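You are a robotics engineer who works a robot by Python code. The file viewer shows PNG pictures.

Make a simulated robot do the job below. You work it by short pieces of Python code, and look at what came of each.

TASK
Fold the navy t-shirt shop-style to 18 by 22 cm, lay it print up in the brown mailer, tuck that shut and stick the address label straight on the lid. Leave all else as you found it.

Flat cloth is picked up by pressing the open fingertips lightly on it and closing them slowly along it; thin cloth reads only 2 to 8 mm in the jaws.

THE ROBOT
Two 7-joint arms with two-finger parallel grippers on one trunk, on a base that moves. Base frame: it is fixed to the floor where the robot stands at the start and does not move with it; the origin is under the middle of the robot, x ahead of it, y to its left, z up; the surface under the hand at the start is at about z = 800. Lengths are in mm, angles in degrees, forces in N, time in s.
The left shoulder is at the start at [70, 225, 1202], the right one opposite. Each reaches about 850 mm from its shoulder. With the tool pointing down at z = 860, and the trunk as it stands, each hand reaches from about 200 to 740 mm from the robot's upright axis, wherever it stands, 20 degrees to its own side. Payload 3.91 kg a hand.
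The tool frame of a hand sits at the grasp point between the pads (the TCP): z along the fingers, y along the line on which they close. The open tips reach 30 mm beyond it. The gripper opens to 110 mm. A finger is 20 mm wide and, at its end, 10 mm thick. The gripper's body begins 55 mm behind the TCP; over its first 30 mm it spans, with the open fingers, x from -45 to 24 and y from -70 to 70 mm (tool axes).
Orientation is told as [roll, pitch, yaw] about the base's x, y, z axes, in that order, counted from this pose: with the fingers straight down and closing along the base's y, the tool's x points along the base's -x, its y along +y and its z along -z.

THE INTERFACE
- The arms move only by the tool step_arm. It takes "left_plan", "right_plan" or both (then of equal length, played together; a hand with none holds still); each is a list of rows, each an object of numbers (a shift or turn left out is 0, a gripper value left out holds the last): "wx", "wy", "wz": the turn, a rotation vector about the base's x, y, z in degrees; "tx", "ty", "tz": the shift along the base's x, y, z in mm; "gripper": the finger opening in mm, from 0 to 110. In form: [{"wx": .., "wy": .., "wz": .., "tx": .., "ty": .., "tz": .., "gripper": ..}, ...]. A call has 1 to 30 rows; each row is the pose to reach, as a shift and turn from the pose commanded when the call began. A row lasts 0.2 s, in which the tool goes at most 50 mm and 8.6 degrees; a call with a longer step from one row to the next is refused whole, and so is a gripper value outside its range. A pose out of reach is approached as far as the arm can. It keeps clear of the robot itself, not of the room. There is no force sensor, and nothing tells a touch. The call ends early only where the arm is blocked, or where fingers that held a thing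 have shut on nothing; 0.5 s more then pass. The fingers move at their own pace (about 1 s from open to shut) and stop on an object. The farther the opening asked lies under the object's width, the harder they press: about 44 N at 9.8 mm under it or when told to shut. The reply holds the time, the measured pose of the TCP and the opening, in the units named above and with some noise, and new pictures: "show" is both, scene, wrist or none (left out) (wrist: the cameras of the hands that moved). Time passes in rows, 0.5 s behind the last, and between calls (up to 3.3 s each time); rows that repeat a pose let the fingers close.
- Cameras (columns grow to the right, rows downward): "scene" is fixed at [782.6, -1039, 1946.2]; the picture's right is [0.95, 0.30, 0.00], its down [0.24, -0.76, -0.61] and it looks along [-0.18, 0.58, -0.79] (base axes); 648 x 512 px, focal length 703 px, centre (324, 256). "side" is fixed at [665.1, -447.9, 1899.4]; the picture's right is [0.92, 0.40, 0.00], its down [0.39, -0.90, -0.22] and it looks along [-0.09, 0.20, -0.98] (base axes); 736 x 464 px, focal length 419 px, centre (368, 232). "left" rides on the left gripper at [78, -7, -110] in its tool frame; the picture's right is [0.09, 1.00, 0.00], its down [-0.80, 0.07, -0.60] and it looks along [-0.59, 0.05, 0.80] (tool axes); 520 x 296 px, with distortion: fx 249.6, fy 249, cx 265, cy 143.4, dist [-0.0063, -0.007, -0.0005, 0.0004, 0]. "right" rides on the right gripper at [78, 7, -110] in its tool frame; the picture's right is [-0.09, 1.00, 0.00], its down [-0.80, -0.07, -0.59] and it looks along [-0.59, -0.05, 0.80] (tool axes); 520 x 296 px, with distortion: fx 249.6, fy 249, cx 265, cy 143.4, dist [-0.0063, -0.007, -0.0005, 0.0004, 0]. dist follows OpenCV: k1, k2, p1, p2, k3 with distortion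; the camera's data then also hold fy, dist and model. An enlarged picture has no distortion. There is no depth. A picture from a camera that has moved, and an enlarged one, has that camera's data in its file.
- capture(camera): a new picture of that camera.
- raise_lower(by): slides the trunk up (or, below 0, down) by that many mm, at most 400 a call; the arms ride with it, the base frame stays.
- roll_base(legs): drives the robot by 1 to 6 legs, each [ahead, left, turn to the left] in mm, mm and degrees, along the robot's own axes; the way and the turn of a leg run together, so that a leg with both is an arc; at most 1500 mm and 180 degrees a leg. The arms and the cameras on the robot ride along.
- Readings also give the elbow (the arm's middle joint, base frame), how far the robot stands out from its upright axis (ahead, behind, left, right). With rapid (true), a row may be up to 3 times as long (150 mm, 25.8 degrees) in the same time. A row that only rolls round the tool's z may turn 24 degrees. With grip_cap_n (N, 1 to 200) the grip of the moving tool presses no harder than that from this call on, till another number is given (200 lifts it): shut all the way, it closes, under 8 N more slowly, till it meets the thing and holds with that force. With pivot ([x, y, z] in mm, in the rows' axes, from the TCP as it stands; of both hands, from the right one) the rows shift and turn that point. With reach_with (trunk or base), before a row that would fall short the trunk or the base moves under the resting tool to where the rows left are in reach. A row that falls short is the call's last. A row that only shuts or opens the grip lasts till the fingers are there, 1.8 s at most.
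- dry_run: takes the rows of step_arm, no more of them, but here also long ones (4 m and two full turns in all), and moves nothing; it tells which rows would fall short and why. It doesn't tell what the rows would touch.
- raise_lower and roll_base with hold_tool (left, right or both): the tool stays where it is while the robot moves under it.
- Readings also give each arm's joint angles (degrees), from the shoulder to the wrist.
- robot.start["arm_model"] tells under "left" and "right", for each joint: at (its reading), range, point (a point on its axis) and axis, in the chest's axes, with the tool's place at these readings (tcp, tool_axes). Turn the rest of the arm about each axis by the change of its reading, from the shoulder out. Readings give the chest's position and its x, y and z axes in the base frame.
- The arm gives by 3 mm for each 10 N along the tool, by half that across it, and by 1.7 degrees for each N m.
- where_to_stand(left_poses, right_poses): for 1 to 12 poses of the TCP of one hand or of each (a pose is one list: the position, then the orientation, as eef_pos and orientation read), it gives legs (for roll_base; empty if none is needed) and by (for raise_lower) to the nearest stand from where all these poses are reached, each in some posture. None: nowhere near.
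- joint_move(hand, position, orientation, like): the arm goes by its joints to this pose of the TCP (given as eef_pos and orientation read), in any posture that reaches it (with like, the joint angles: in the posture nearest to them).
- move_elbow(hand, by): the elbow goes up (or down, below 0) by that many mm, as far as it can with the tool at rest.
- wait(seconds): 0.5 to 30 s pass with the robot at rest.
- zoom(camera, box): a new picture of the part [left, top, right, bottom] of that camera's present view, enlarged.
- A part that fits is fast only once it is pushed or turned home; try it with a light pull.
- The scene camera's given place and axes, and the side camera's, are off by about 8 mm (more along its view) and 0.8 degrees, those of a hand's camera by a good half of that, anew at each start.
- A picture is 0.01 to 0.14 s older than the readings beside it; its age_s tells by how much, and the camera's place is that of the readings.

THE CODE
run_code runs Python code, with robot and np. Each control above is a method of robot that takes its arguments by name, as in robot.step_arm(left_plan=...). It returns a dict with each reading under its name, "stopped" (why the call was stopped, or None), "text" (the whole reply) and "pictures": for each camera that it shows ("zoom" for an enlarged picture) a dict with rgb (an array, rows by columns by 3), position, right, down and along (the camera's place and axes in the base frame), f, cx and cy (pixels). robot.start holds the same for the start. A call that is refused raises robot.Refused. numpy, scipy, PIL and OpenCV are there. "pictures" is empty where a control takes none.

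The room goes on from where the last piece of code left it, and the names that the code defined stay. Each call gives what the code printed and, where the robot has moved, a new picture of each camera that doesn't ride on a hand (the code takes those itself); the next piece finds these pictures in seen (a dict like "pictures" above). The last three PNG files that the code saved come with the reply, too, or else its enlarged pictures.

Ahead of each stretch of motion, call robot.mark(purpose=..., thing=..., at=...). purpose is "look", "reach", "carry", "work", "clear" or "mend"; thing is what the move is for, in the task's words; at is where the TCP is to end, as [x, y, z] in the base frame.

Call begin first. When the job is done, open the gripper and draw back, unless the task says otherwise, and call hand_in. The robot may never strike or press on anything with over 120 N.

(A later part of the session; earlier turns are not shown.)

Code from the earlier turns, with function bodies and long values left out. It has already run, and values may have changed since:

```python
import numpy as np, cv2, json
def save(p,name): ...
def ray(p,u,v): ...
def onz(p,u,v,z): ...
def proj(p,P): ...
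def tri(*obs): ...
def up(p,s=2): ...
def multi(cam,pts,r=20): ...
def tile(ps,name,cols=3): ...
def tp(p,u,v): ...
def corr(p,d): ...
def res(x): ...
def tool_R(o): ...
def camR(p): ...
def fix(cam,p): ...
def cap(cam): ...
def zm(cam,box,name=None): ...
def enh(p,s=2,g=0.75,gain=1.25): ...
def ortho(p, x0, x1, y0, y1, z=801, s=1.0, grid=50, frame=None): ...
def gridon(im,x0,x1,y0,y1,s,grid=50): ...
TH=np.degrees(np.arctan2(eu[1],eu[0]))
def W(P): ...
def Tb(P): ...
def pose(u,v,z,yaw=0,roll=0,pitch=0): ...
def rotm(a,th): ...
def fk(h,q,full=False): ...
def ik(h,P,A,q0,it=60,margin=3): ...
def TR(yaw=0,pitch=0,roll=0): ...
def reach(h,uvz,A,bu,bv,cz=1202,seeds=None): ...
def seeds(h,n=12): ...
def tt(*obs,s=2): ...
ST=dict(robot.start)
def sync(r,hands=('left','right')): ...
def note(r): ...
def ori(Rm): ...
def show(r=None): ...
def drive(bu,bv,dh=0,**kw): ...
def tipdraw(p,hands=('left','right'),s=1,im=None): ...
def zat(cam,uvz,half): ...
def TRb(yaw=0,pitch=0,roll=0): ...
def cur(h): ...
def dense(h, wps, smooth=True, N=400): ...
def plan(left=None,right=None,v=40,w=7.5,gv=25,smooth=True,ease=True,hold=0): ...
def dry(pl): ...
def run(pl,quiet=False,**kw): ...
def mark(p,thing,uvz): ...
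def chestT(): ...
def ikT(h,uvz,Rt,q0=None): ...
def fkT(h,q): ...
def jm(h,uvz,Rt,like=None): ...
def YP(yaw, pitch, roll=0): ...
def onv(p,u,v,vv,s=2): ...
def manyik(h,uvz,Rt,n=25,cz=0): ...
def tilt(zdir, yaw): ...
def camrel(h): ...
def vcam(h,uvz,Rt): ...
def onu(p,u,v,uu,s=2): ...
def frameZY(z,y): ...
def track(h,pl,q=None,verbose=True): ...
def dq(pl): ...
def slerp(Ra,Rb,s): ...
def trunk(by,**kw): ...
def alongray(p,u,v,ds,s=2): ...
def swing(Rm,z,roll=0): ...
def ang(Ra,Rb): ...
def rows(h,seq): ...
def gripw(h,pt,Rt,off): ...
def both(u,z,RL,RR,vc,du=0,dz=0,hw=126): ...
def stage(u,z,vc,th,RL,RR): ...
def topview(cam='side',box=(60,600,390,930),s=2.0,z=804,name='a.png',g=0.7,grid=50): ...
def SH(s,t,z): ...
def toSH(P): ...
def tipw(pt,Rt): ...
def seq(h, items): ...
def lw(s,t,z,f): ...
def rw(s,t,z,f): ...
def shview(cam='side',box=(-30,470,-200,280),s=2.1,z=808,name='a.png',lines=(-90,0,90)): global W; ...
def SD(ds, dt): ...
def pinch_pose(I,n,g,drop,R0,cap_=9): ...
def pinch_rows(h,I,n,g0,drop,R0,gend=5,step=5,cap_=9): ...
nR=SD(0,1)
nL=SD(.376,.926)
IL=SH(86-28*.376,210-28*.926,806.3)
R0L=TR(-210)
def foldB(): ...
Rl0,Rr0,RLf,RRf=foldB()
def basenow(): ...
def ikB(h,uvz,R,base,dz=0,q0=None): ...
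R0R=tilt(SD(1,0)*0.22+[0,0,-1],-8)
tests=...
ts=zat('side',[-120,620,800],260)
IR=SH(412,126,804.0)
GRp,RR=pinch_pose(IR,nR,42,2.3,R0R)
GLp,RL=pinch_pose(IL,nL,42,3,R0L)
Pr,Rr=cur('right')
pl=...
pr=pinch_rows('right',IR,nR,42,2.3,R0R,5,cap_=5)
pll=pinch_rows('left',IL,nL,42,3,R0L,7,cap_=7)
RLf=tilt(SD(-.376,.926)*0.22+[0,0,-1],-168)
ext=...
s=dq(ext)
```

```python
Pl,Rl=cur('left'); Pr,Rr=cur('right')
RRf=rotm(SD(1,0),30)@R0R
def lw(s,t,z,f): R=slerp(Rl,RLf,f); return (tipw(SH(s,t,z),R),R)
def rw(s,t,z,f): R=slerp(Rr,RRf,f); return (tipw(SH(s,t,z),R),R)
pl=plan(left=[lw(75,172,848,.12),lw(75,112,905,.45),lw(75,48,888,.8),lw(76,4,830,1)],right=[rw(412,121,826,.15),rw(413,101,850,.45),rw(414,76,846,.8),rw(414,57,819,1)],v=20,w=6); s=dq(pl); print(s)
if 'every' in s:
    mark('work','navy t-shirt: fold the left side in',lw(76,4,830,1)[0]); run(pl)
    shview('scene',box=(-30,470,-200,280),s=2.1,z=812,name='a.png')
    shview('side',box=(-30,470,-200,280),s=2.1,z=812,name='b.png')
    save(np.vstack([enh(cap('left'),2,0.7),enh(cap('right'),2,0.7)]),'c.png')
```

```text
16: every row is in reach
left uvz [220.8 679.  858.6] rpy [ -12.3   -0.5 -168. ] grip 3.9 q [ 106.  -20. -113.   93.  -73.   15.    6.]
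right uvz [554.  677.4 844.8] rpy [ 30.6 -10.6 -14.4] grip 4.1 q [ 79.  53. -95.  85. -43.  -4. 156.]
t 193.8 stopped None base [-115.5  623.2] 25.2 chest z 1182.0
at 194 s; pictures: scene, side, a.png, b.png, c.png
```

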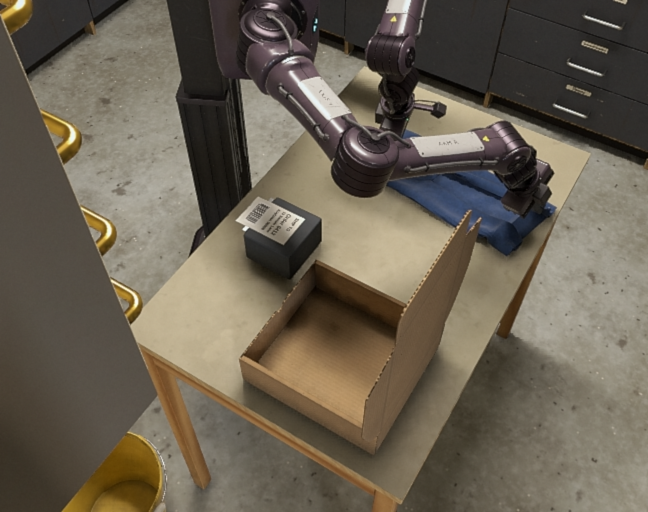

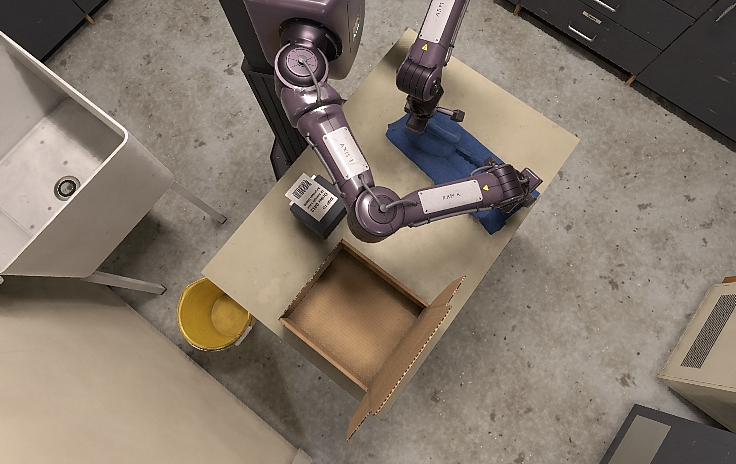

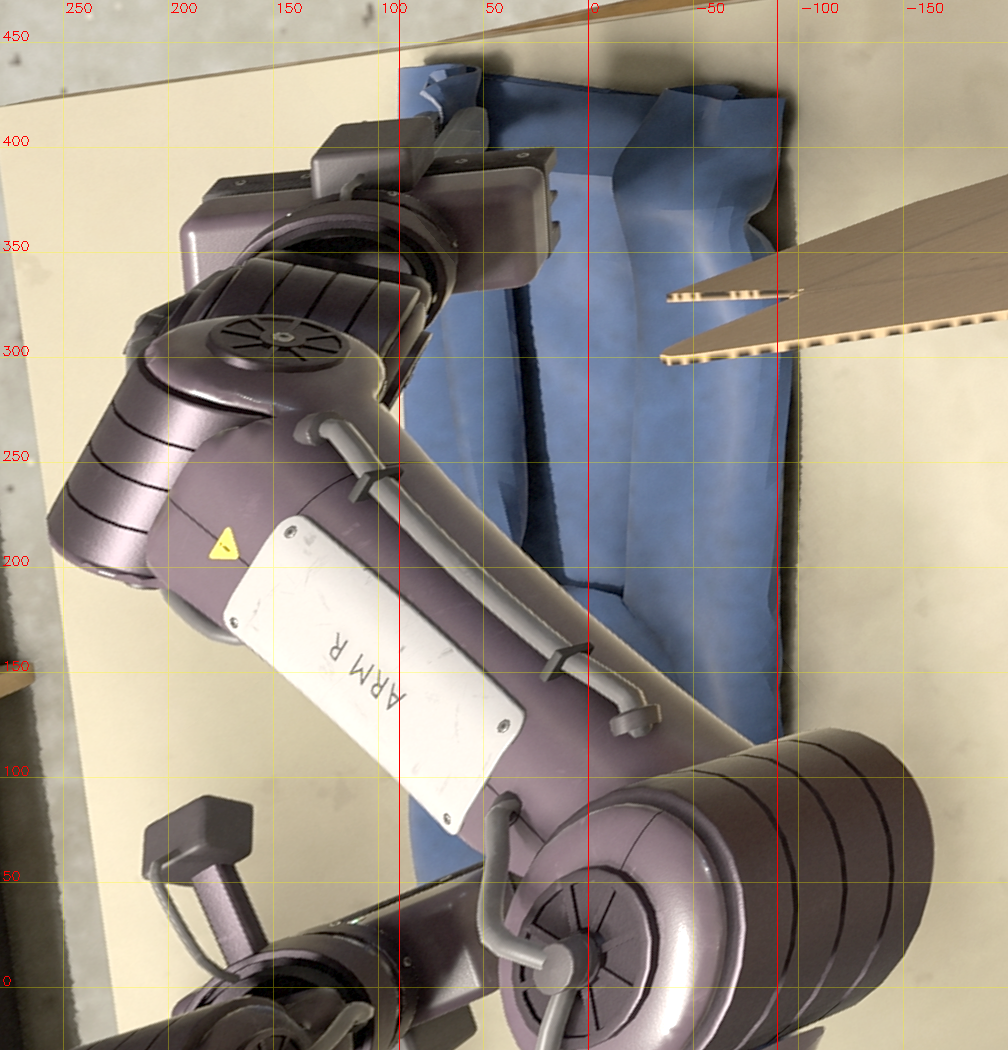

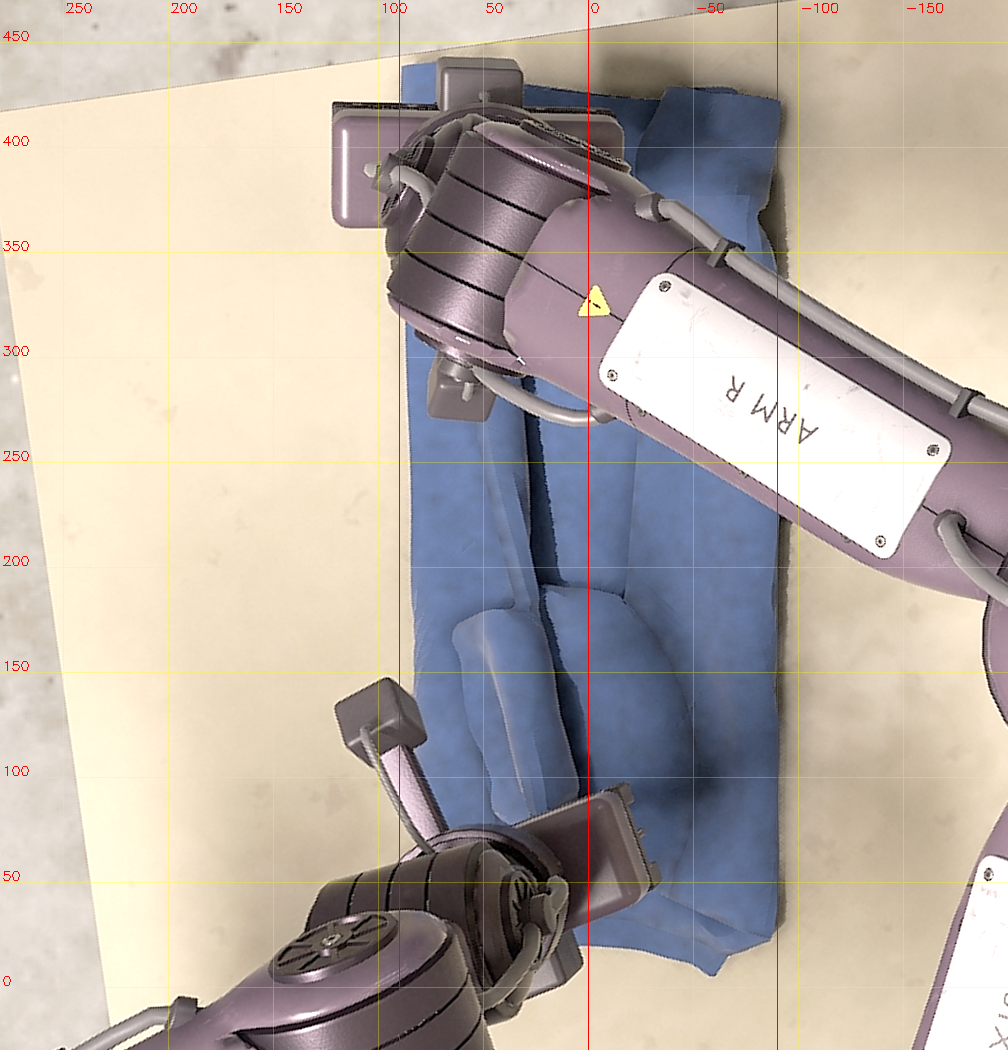

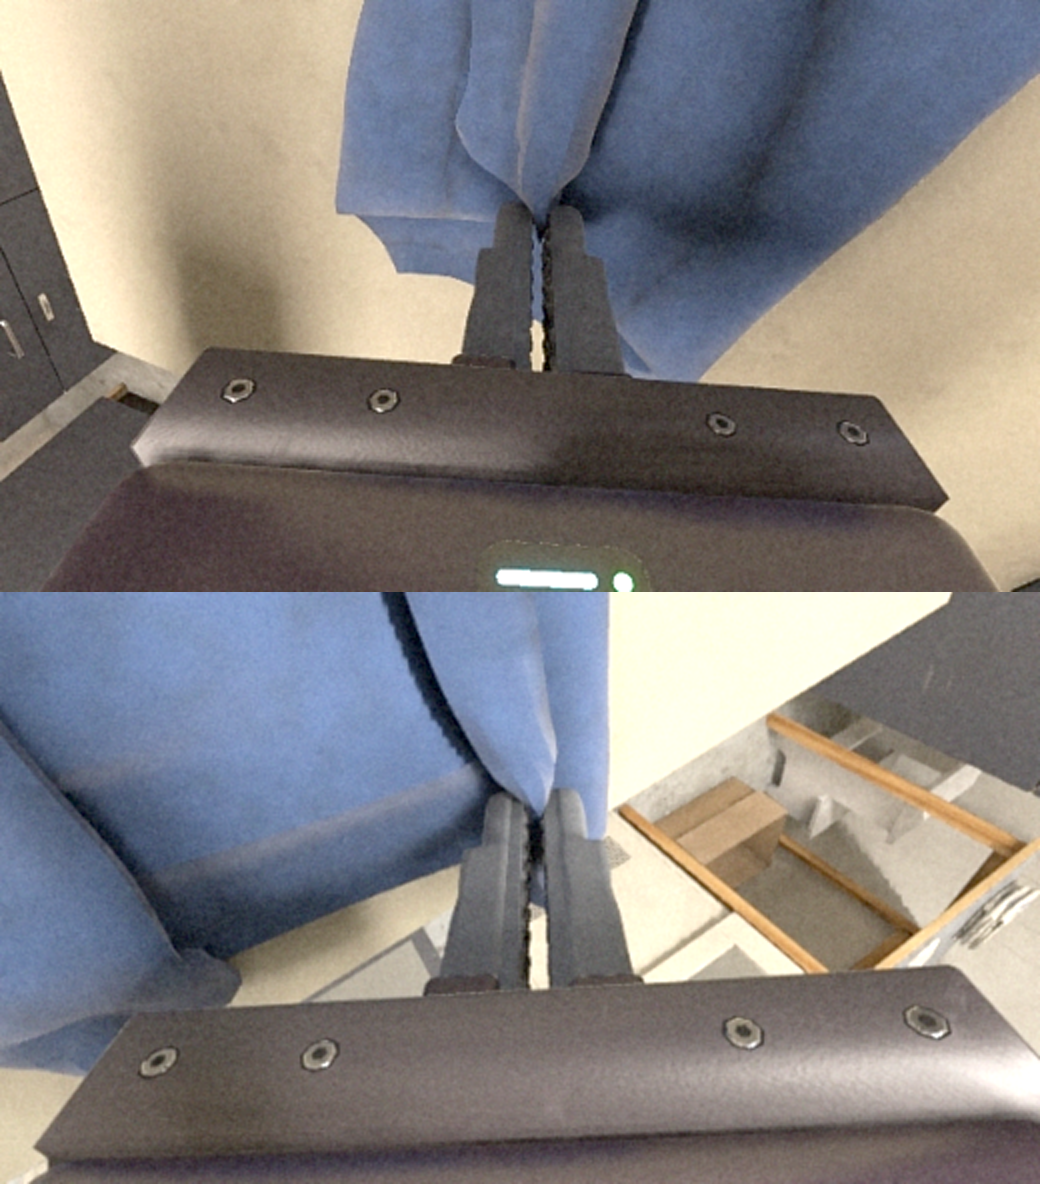

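```python
Pl,Rl=cur('left'); Pr,Rr=cur('right')
L1=tipw(SH(76,10,825),Rl); R1=tipw(SH(415,57,820),Rr)
mark('clear','navy t-shirt',[230,720,960])
run({'left':seq('left',[(L1,),(None,None,20),(None,None,28),(None,)]),'right':seq('right',[(R1,),(None,None,16),(None,None,22),(None,)])},quiet=True)
R2=tipw(SH(415,26,824),Rr)
pl=plan(left=[(L1+[0,-4,18],None,30),(L1+[2,6,55],None,34),([250,725,950],tilt([0,0,-1],-150),40)],right=[(R2,None,22),(R2+[-8,-18,35],None,30),([500,620,945],tilt([.25,.15,-1],10),40)],v=24)
s=dq(pl); print(s)
if 'every' in s: run(pl)
shview('scene',box=(-30,470,-200,280),s=2.1,z=812,name='a.png')
shview('side',box=(-30,470,-200,280),s=2.1,z=812,name='b.png')
save(np.vstack([enh(cap('left'),2,0.7),enh(cap('right'),2,0.7)]),'c.png')
```

```text
9: every row is in reach
left uvz [248.9 725.8 949.8] rpy [   0.     0.  -149.9] grip 39.8 q [ 114.    1. -106.  104.  -69.   20.   17.]
right uvz [500.2 620.5 945.7] rpy [  6.  -15.    9.1] grip 40.0 q [ 98.  55. -96.  98. -76.  -6. 148.]
t 197.3 stopped None base [-115.5  623.2] 25.2 chest z 1182.7
at 197 s; pictures: scene, side, a.png, b.png, c.png
```

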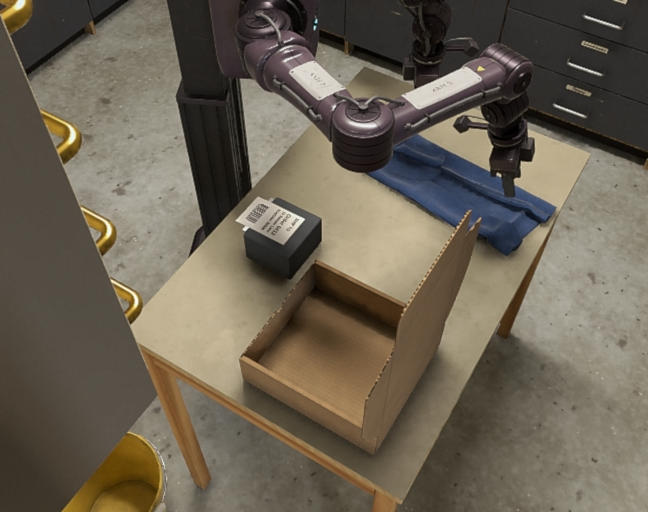

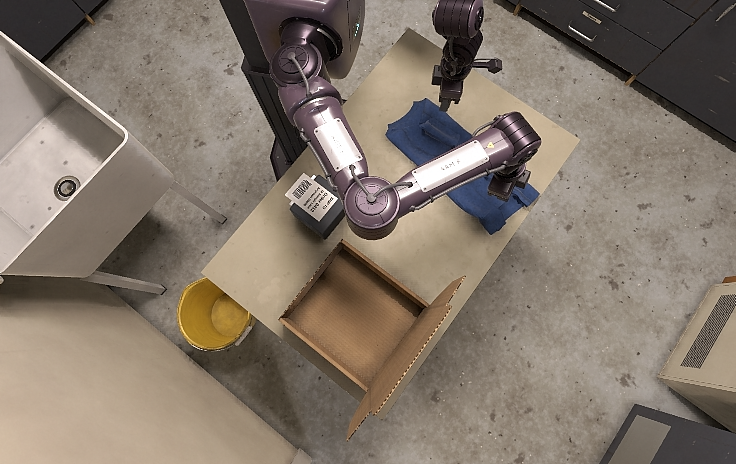

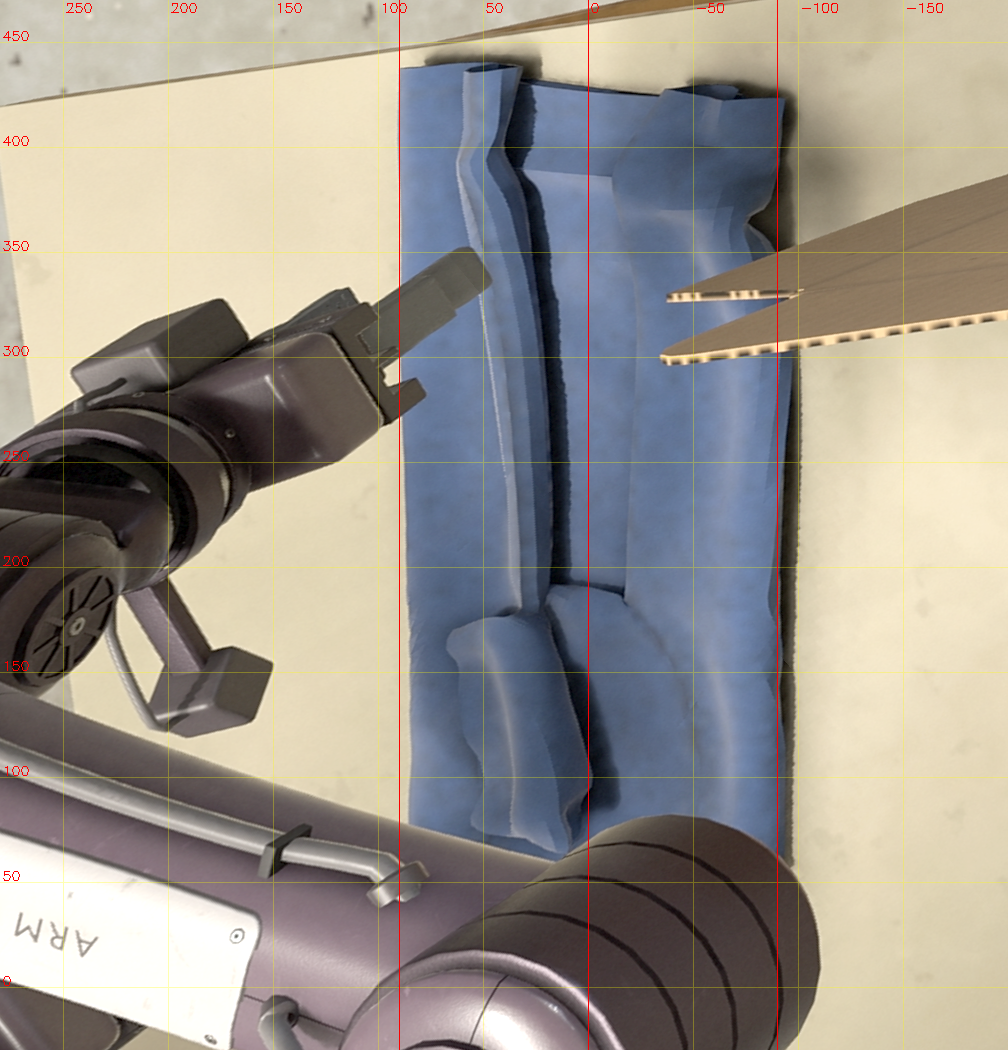

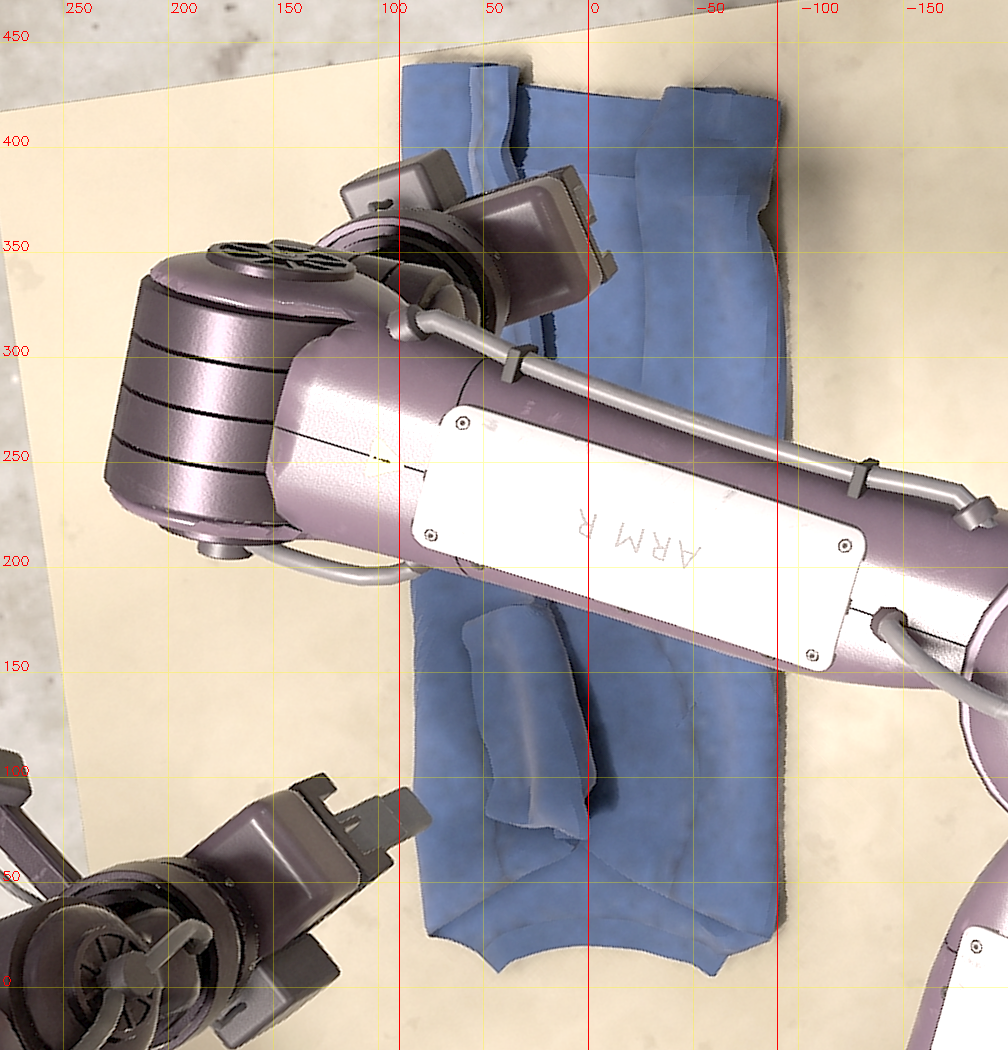

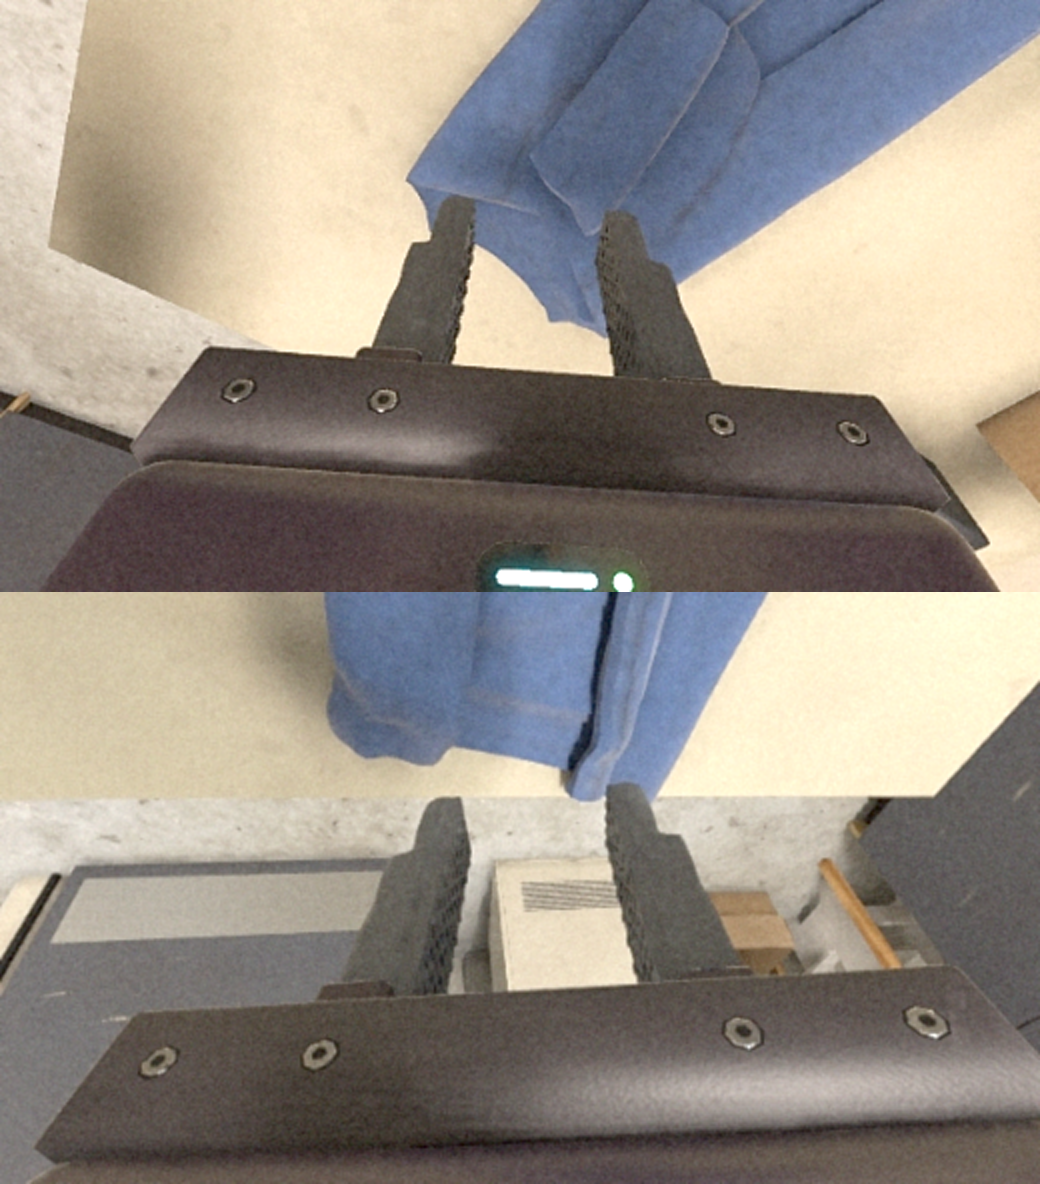

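```python
a=zat('scene',SH(130,25,820),65); b=zat('side',SH(130,25,820),65); c=zm('left',[240,0,420,130])
save(enh(a,2,0.6),'a.png'); save(enh(b,2,0.6),'b.png'); save(enh(c,2,0.6),'c.png')
```

```text
at 197 s; pictures: a.png, b.png, c.png
```

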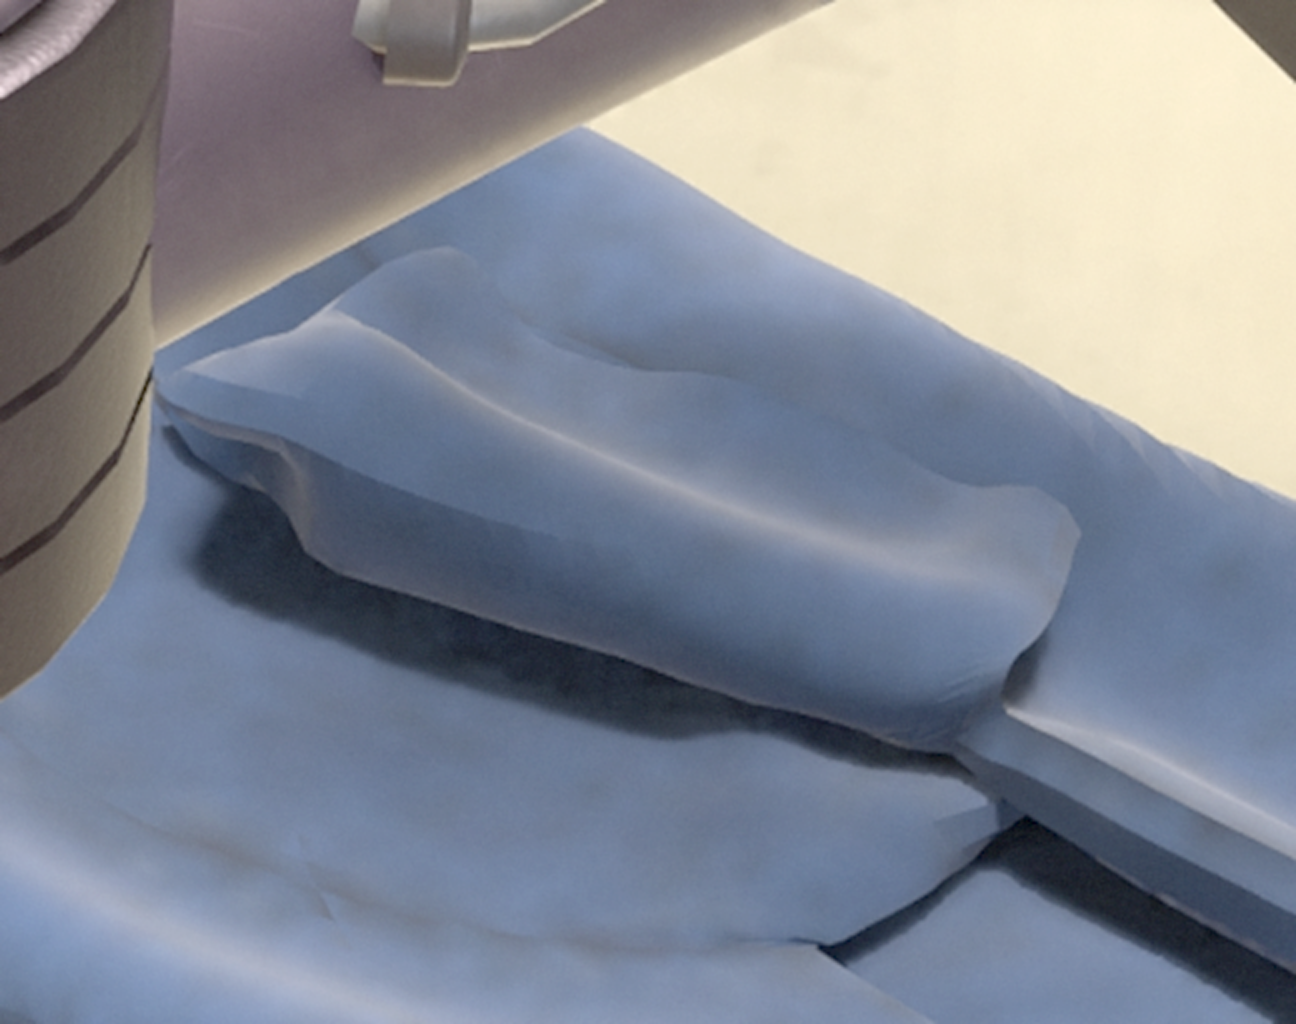

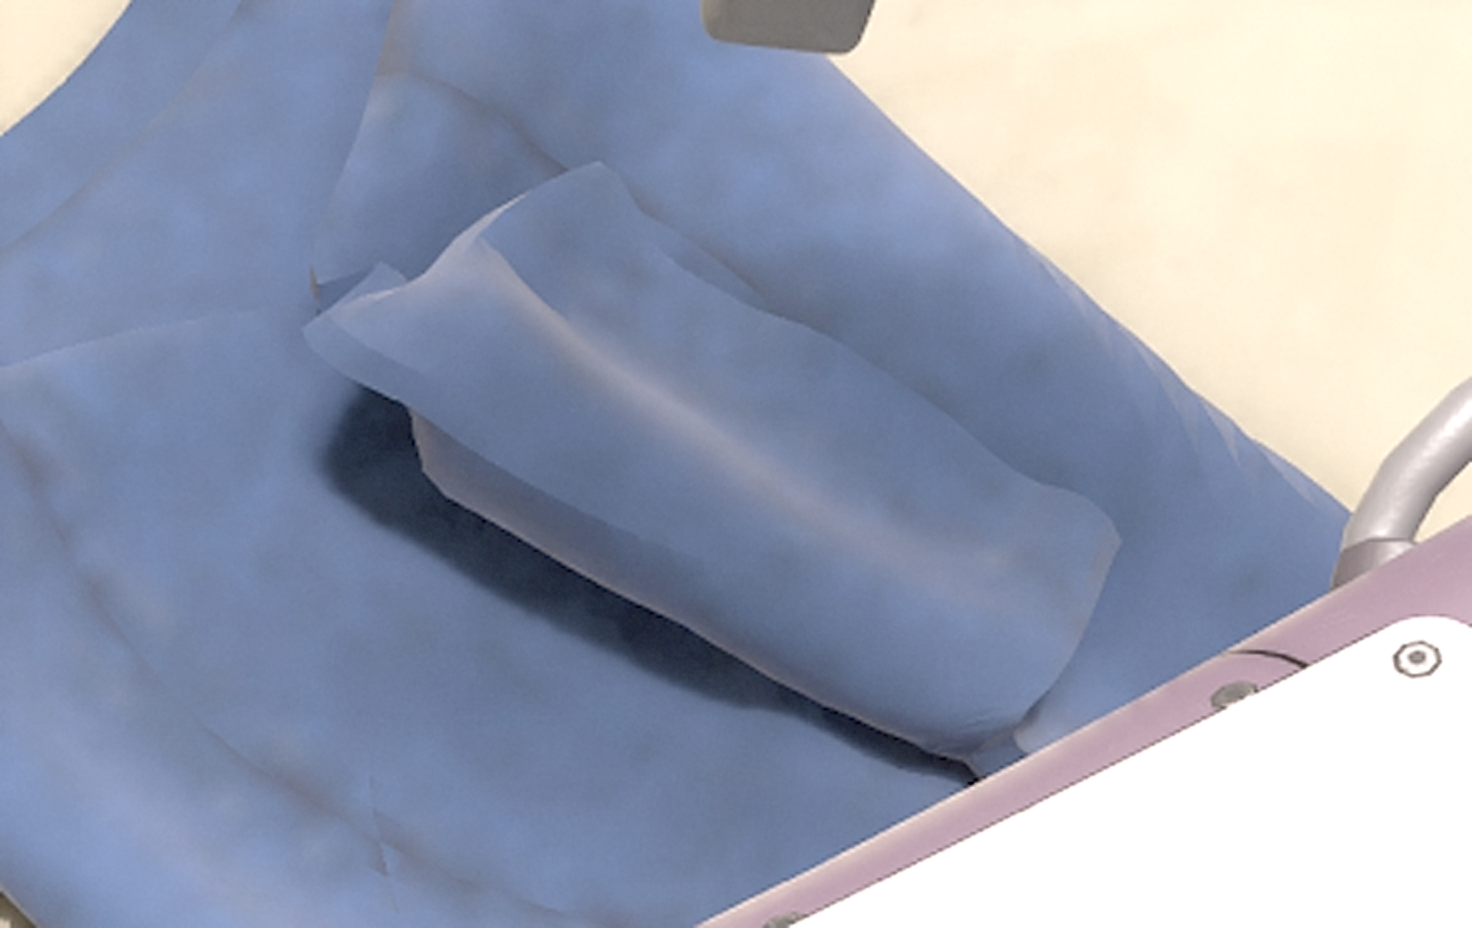

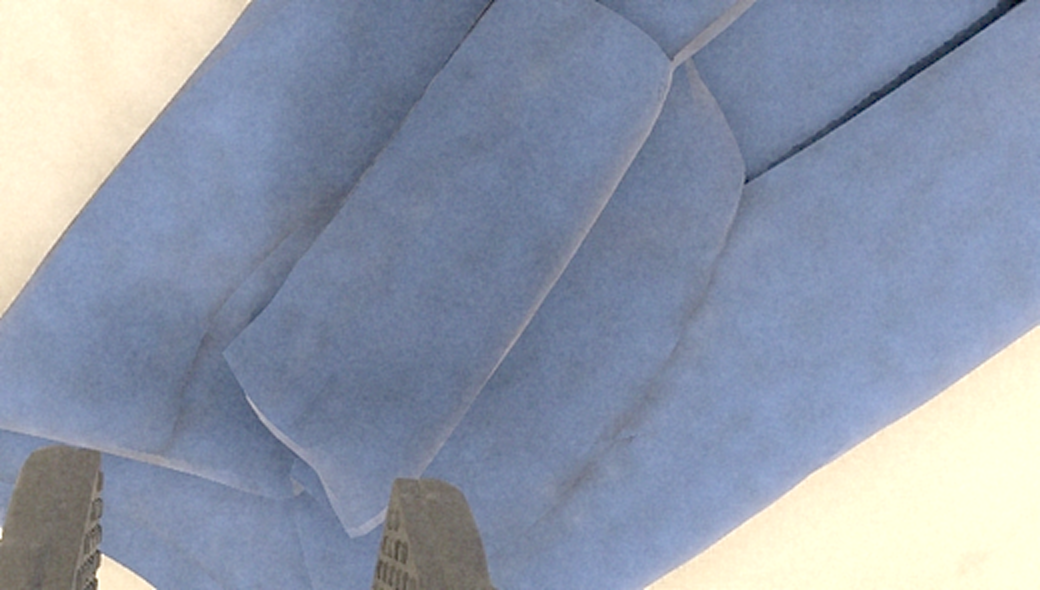

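```python
for n,obs in [('cuff top',[(a,447,247),(b,600,162),(c,222,351)]),('peak',[(a,160,385),(b,305,328),(c,352,537)]),('ridge',[(a,335,310),(b,480,235)]),('cuff low',[(a,1081,532),(b,1120,542)]),('roll',[(a,305,550),(b,422,470)]),('armpit',[(a,950,750),(b,968,760)]),('curl',[(a,1005,708),(b,1012,737),(c,672,62)]),('markA',[(a,333,918),(b,388,875),(c,632,438)]),('armpitA',[(a,818,945),(c,745,182)]),('flap',[(b,380,263),(c,293,462)])]:
    X,e=tt(*obs); print(n,toSH(X),e)
a2=zat('scene',SH(400,45,815),50); b2=zat('side',SH(400,45,815),50); c2=zm('right',[220,20,380,111])
save(enh(a2,2,0.6),'a.png'); save(enh(b2,2,0.6),'b.png'); save(enh(c2,2,0.6),'c.png')
```

```text
cuff top [ 86.4  42.4 825.6] [1.2, 0.4, 1.5]
peak [ 77.   -8.6 833.4] [1.0, 0.5, 1.3]
ridge [ 83.2  20.2 830.1] [0.0, 0.0]
cuff low [176.7  51.6 825.8] [0.0, 0.0]
roll [ 98.6  -5.4 816.7] [0.1, 0.1]
armpit [182.6  15.9 818.7] [0.3, 0.3]
curl [186.5  20.2 825.4] [0.0, 0.7, 0.7]
markA [135.7 -49.3 809. ] [0.6, 0.4, 0.6]
armpitA [186.  -15.7 811.1] [0.9, 0.9]
flap [ 76.1  10.8 821.1] [2.2, 2.2]
at 197 s; pictures: a.png, b.png, c.png
```

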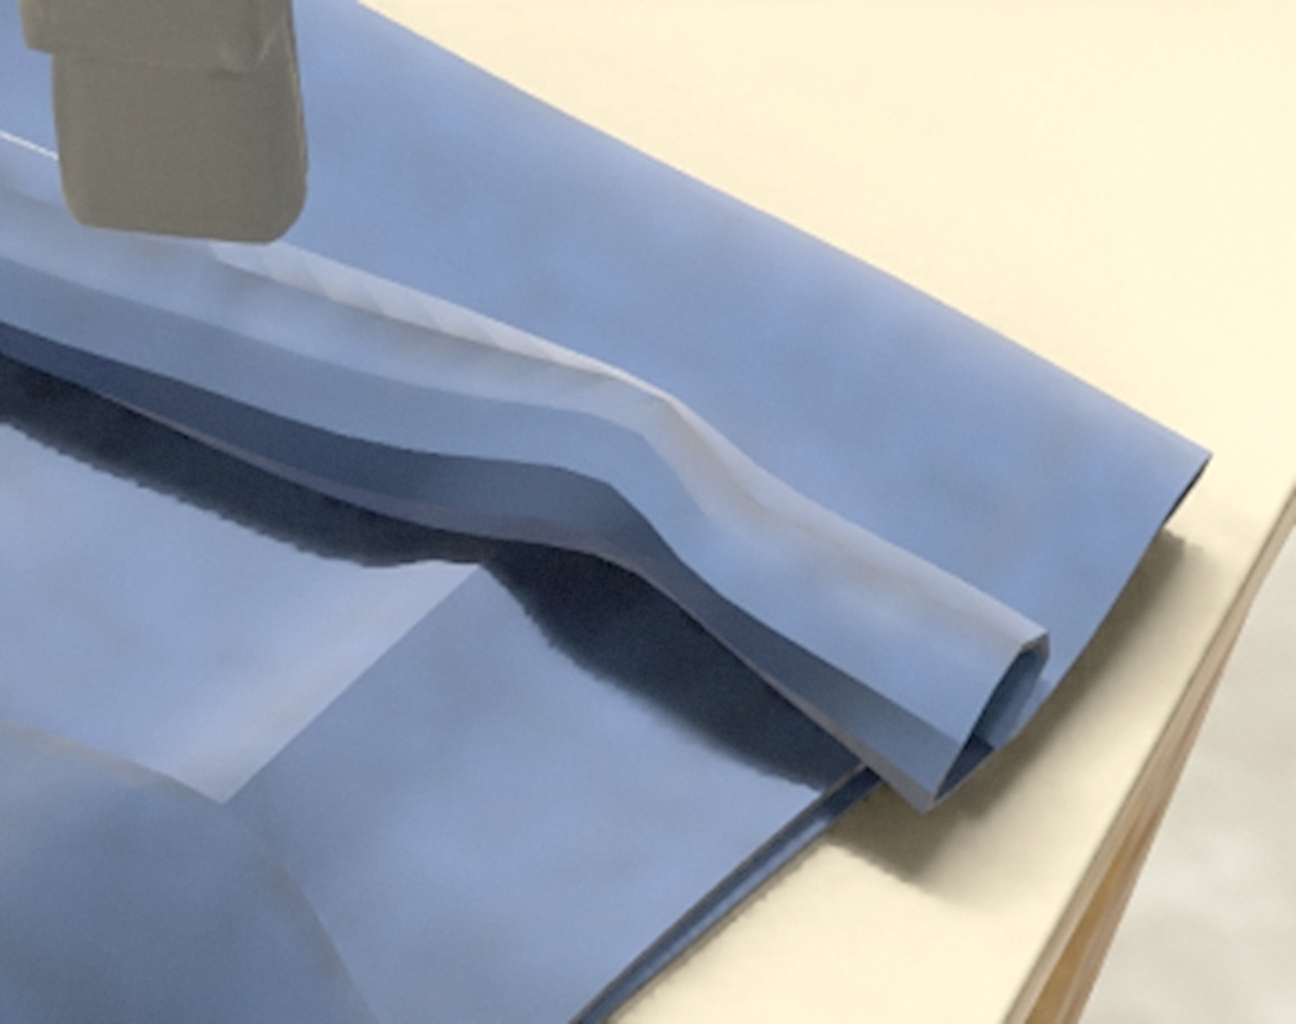

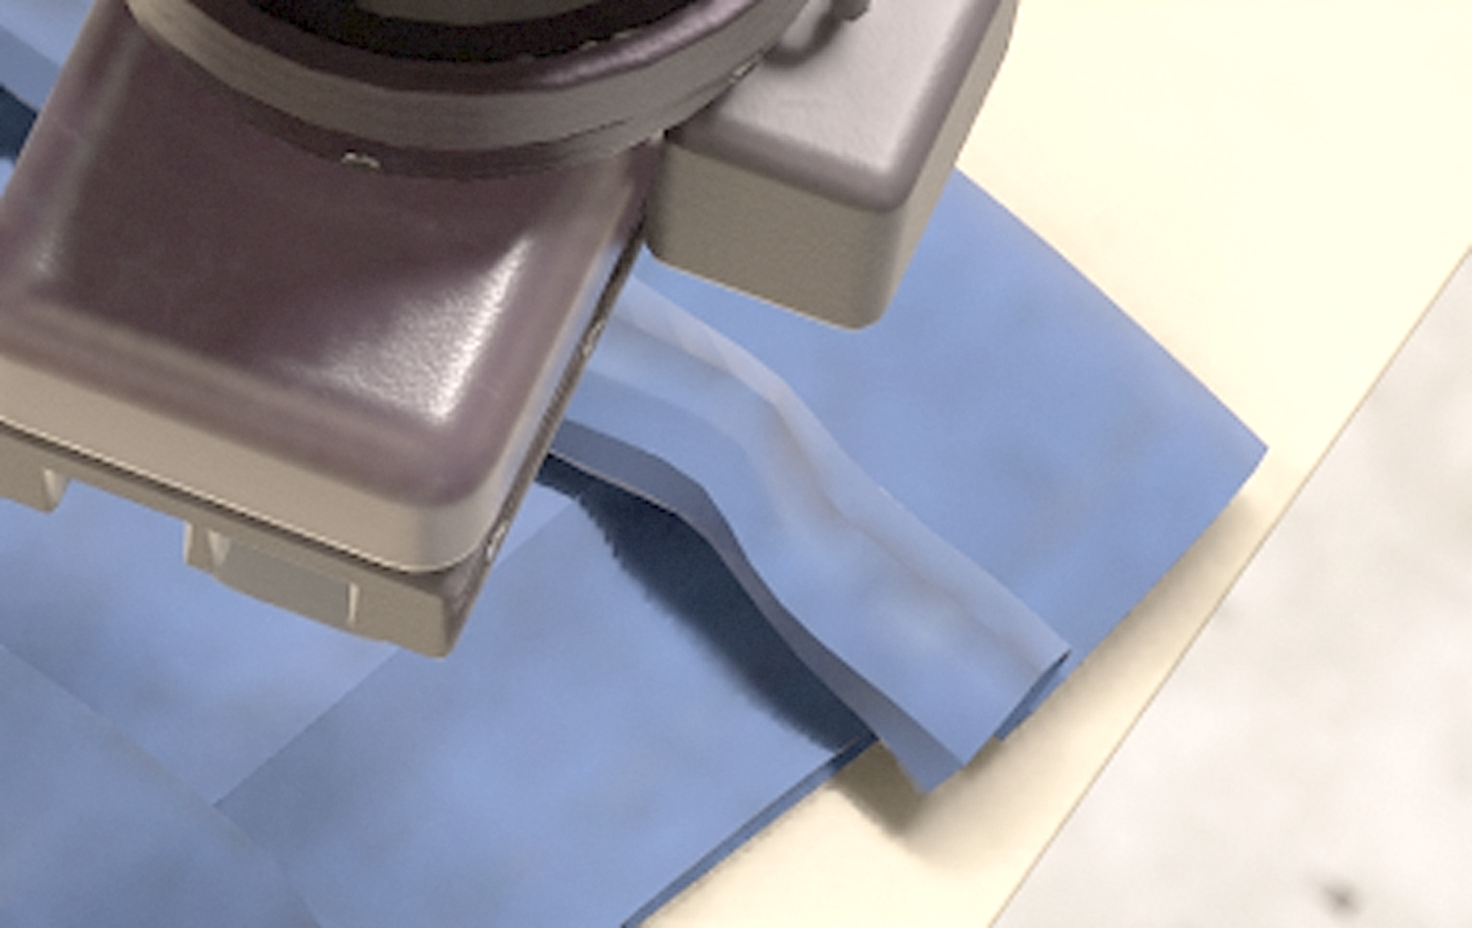

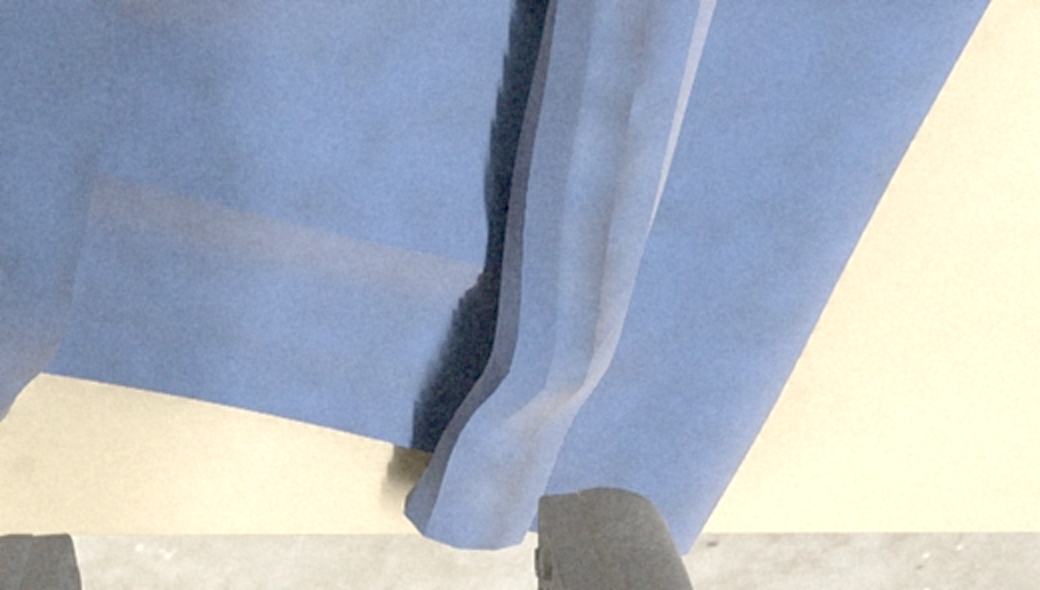

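```python
a=zm('scene',[160,40,300,280]); b=zm('side',[225,20,365,190])
save(enh(a,2,0.5),'a.png'); save(enh(b,2,0.5),'b.png')
```

```text
at 197 s; pictures: a.png, b.png
```

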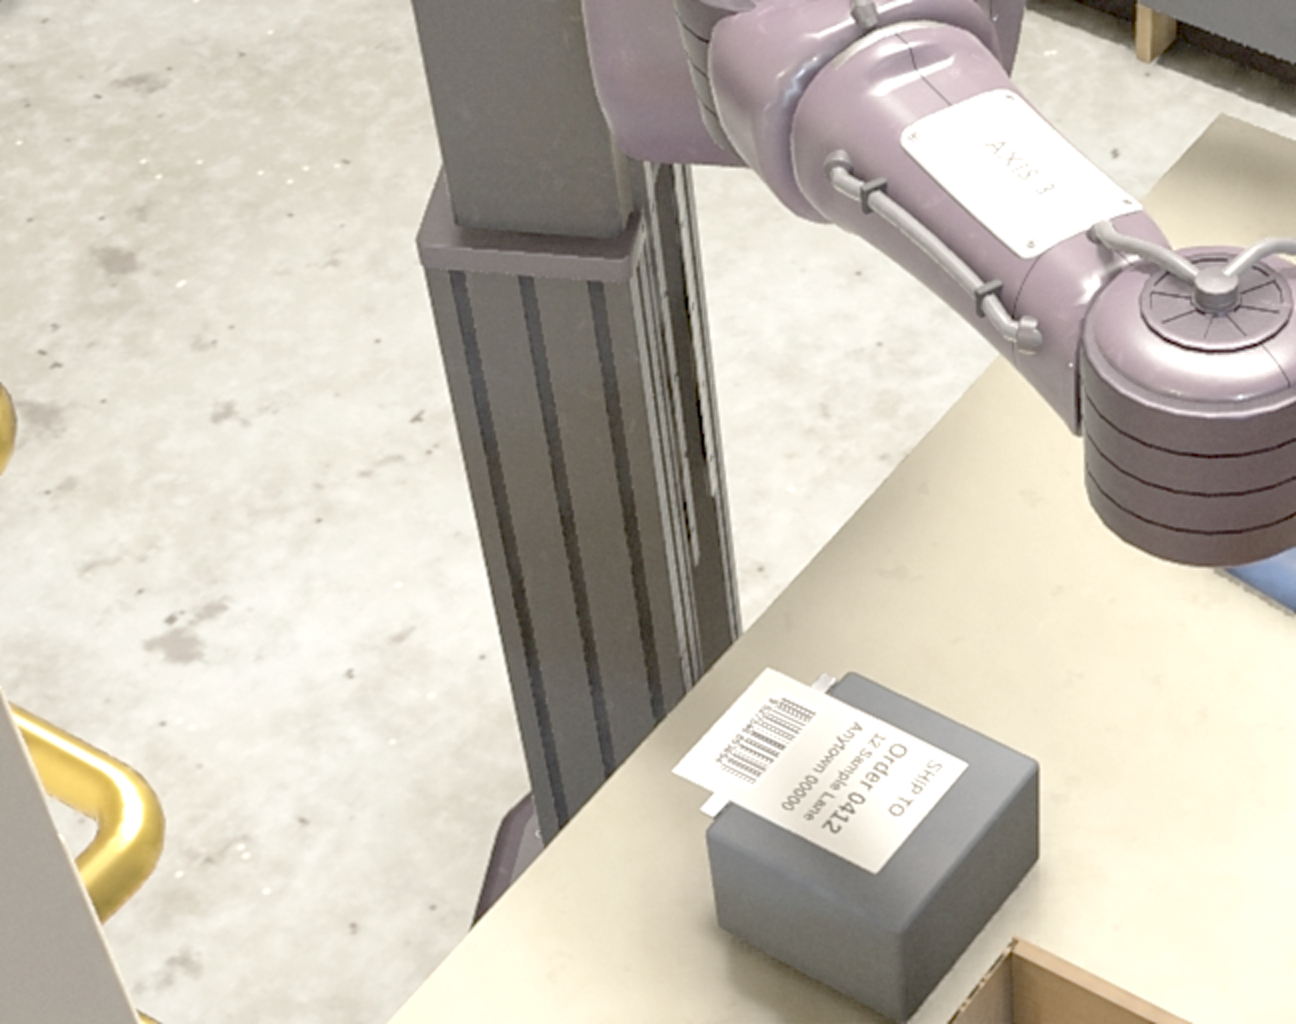

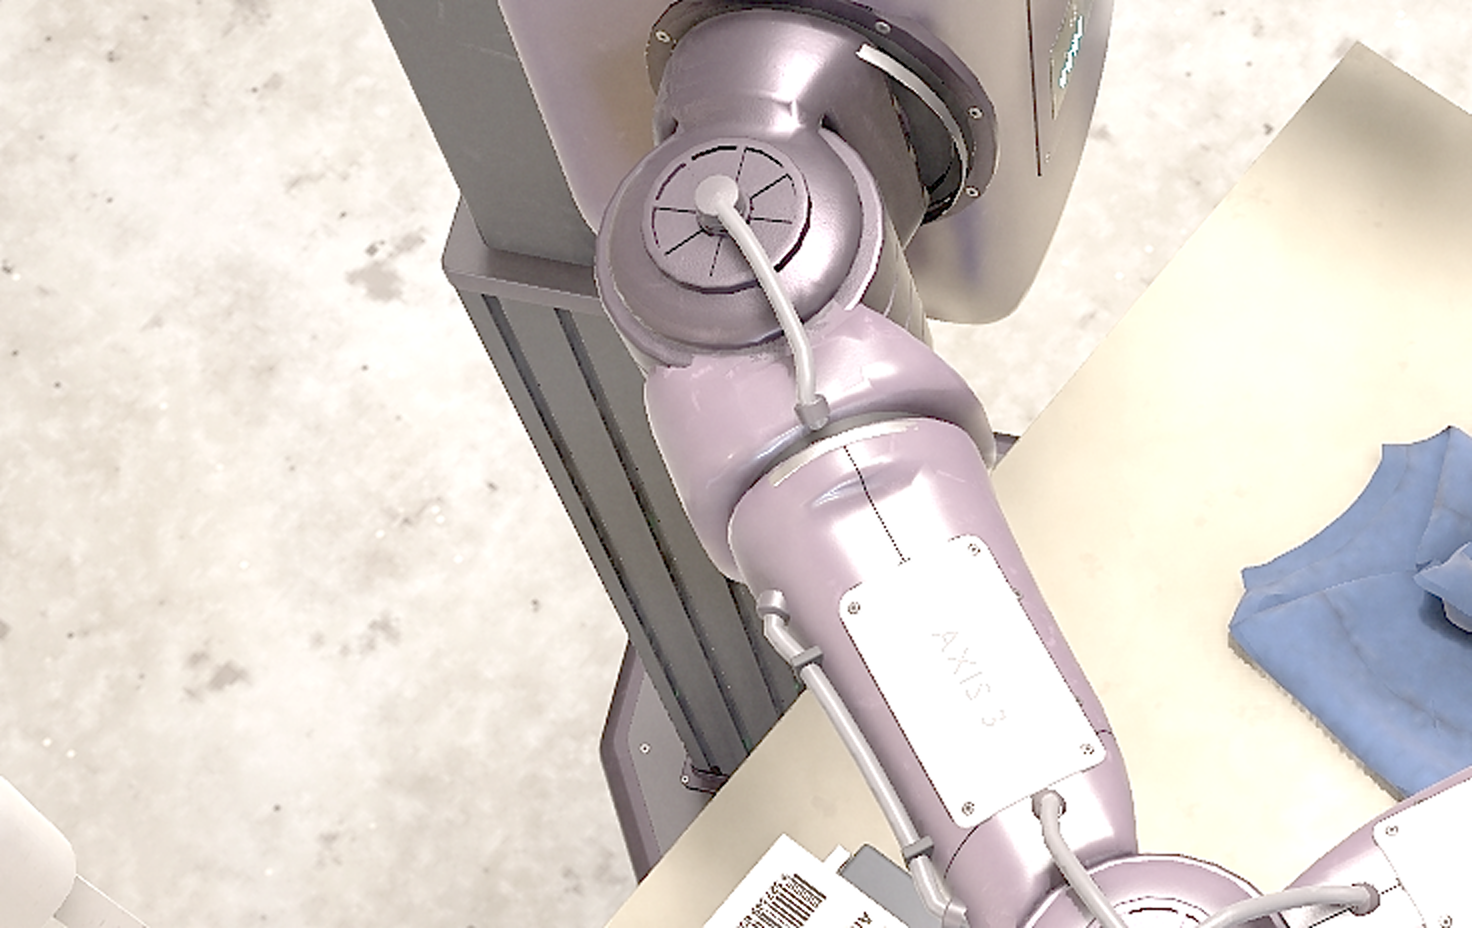

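```python
X,e=tt((a,417,241),(b,443,262)); b0=basenow()
def toB(X): return (rotm([0,0,1],-b0[2])@(np.array(X)-[b0[0],b0[1],0])).round(0)
print(toB(X),e); print(toB(Tb(onz(a,315,130,X[2]))),toB(Tb(onz(a,221,84,X[2]))))
# hem pinch poses
nS=SD(1,0)
IHl=SH(406,77,806.0); IHr=SH(391,-79,806.0)
R0l=TR(-98); R0r=TR(82)
def fin(t,R0,p=32,s=71): R=rotm(SD(0,1),-p)@R0; return tipw(SH(s,t,830),R),R
print(fin(77,R0l)[1][:,2])
for base in [(-20,590,0),(-35,595,0),(-50,600,0),(-35,595,-5),(-50,595,-5)]:
    out=[]
    for h,I,R0 in (('left',IHl,R0l),('right',IHr,R0r)):
        for g in (44,6):
            P,R=pinch_pose(I,nS,g,4,R0,7); q,e=ikB(h,P,R,base); out.append(f"{h[0]} q2={q[1]:.0f} q4={q[3]:.0f} e={e:.0f}")
    b2=np.array(base)+[-150,21,0]
    for h,t,R0 in (('left',77,R0l),('right',-79,R0r)):
        q,e=ikB(h,*fin(t,R0),b2); out.append(f"{h[0]} {q.round()} e={e:.0f}")
    print(base,out)
```

```text
[-164.  -78.  920.] [0.1, 0.1]
[-52. -81. 920.] [-165.  -20.  920.]
[ 0.52 -0.07 -0.85]
(-20, 590, 0) ['l q2=5 q4=48 e=0', 'l q2=7 q4=53 e=0', 'r q2=3 q4=55 e=0', 'r q2=4 q4=58 e=0', 'l [ 100.   47. -126.  137.  -55.  -46.   71.] e=0', 'r [ 102.   -5. -119.  120.  -81.  -27.  136.] e=0']
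(-35, 595, 0) ['l q2=-0 q4=39 e=0', 'l q2=2 q4=44 e=0', 'r q2=0 q4=49 e=0', 'r q2=2 q4=52 e=0', 'l [ 100.   46. -125.  135.  -54.  -44.   70.] e=0', 'r [ 101.   -2. -118.  119.  -81.  -29.  132.] e=0']
(-50, 600, 0) ['l q2=-8 q4=25 e=0', 'l q2=-4 q4=33 e=0', 'r q2=-3 q4=42 e=0', 'r q2=-1 q4=46 e=0', 'l [ 100.   44. -124.  132.  -54.  -43.   69.] e=0', 'r [  99.    2. -117.  118.  -81.  -31.  127.] e=0']
(-35, 595, -5) ['l q2=11 q4=51 e=0', 'l q2=13 q4=55 e=0', 'r q2=-12 q4=36 e=0', 'r q2=-9 q4=41 e=0', 'l [ 101.   53. -127.  138.  -55.  -47.   70.] e=0', 'r [  99.   -4. -115.  116.  -81.  -30.  126.] e=0']
(-50, 595, -5) ['l q2=7 q4=43 e=0', 'l q2=9 q4=48 e=0', 'r q2=-19 q4=23 e=0', 'r q2=-15 q4=30 e=0', 'l [ 101.   53. -127.  136.  -54.  -45.   68.] e=0', 'r [  97.   -2. -114.  113.  -81.  -31.  121.] e=0']
at 197 s; pictures: none, as the robot has not moved
```

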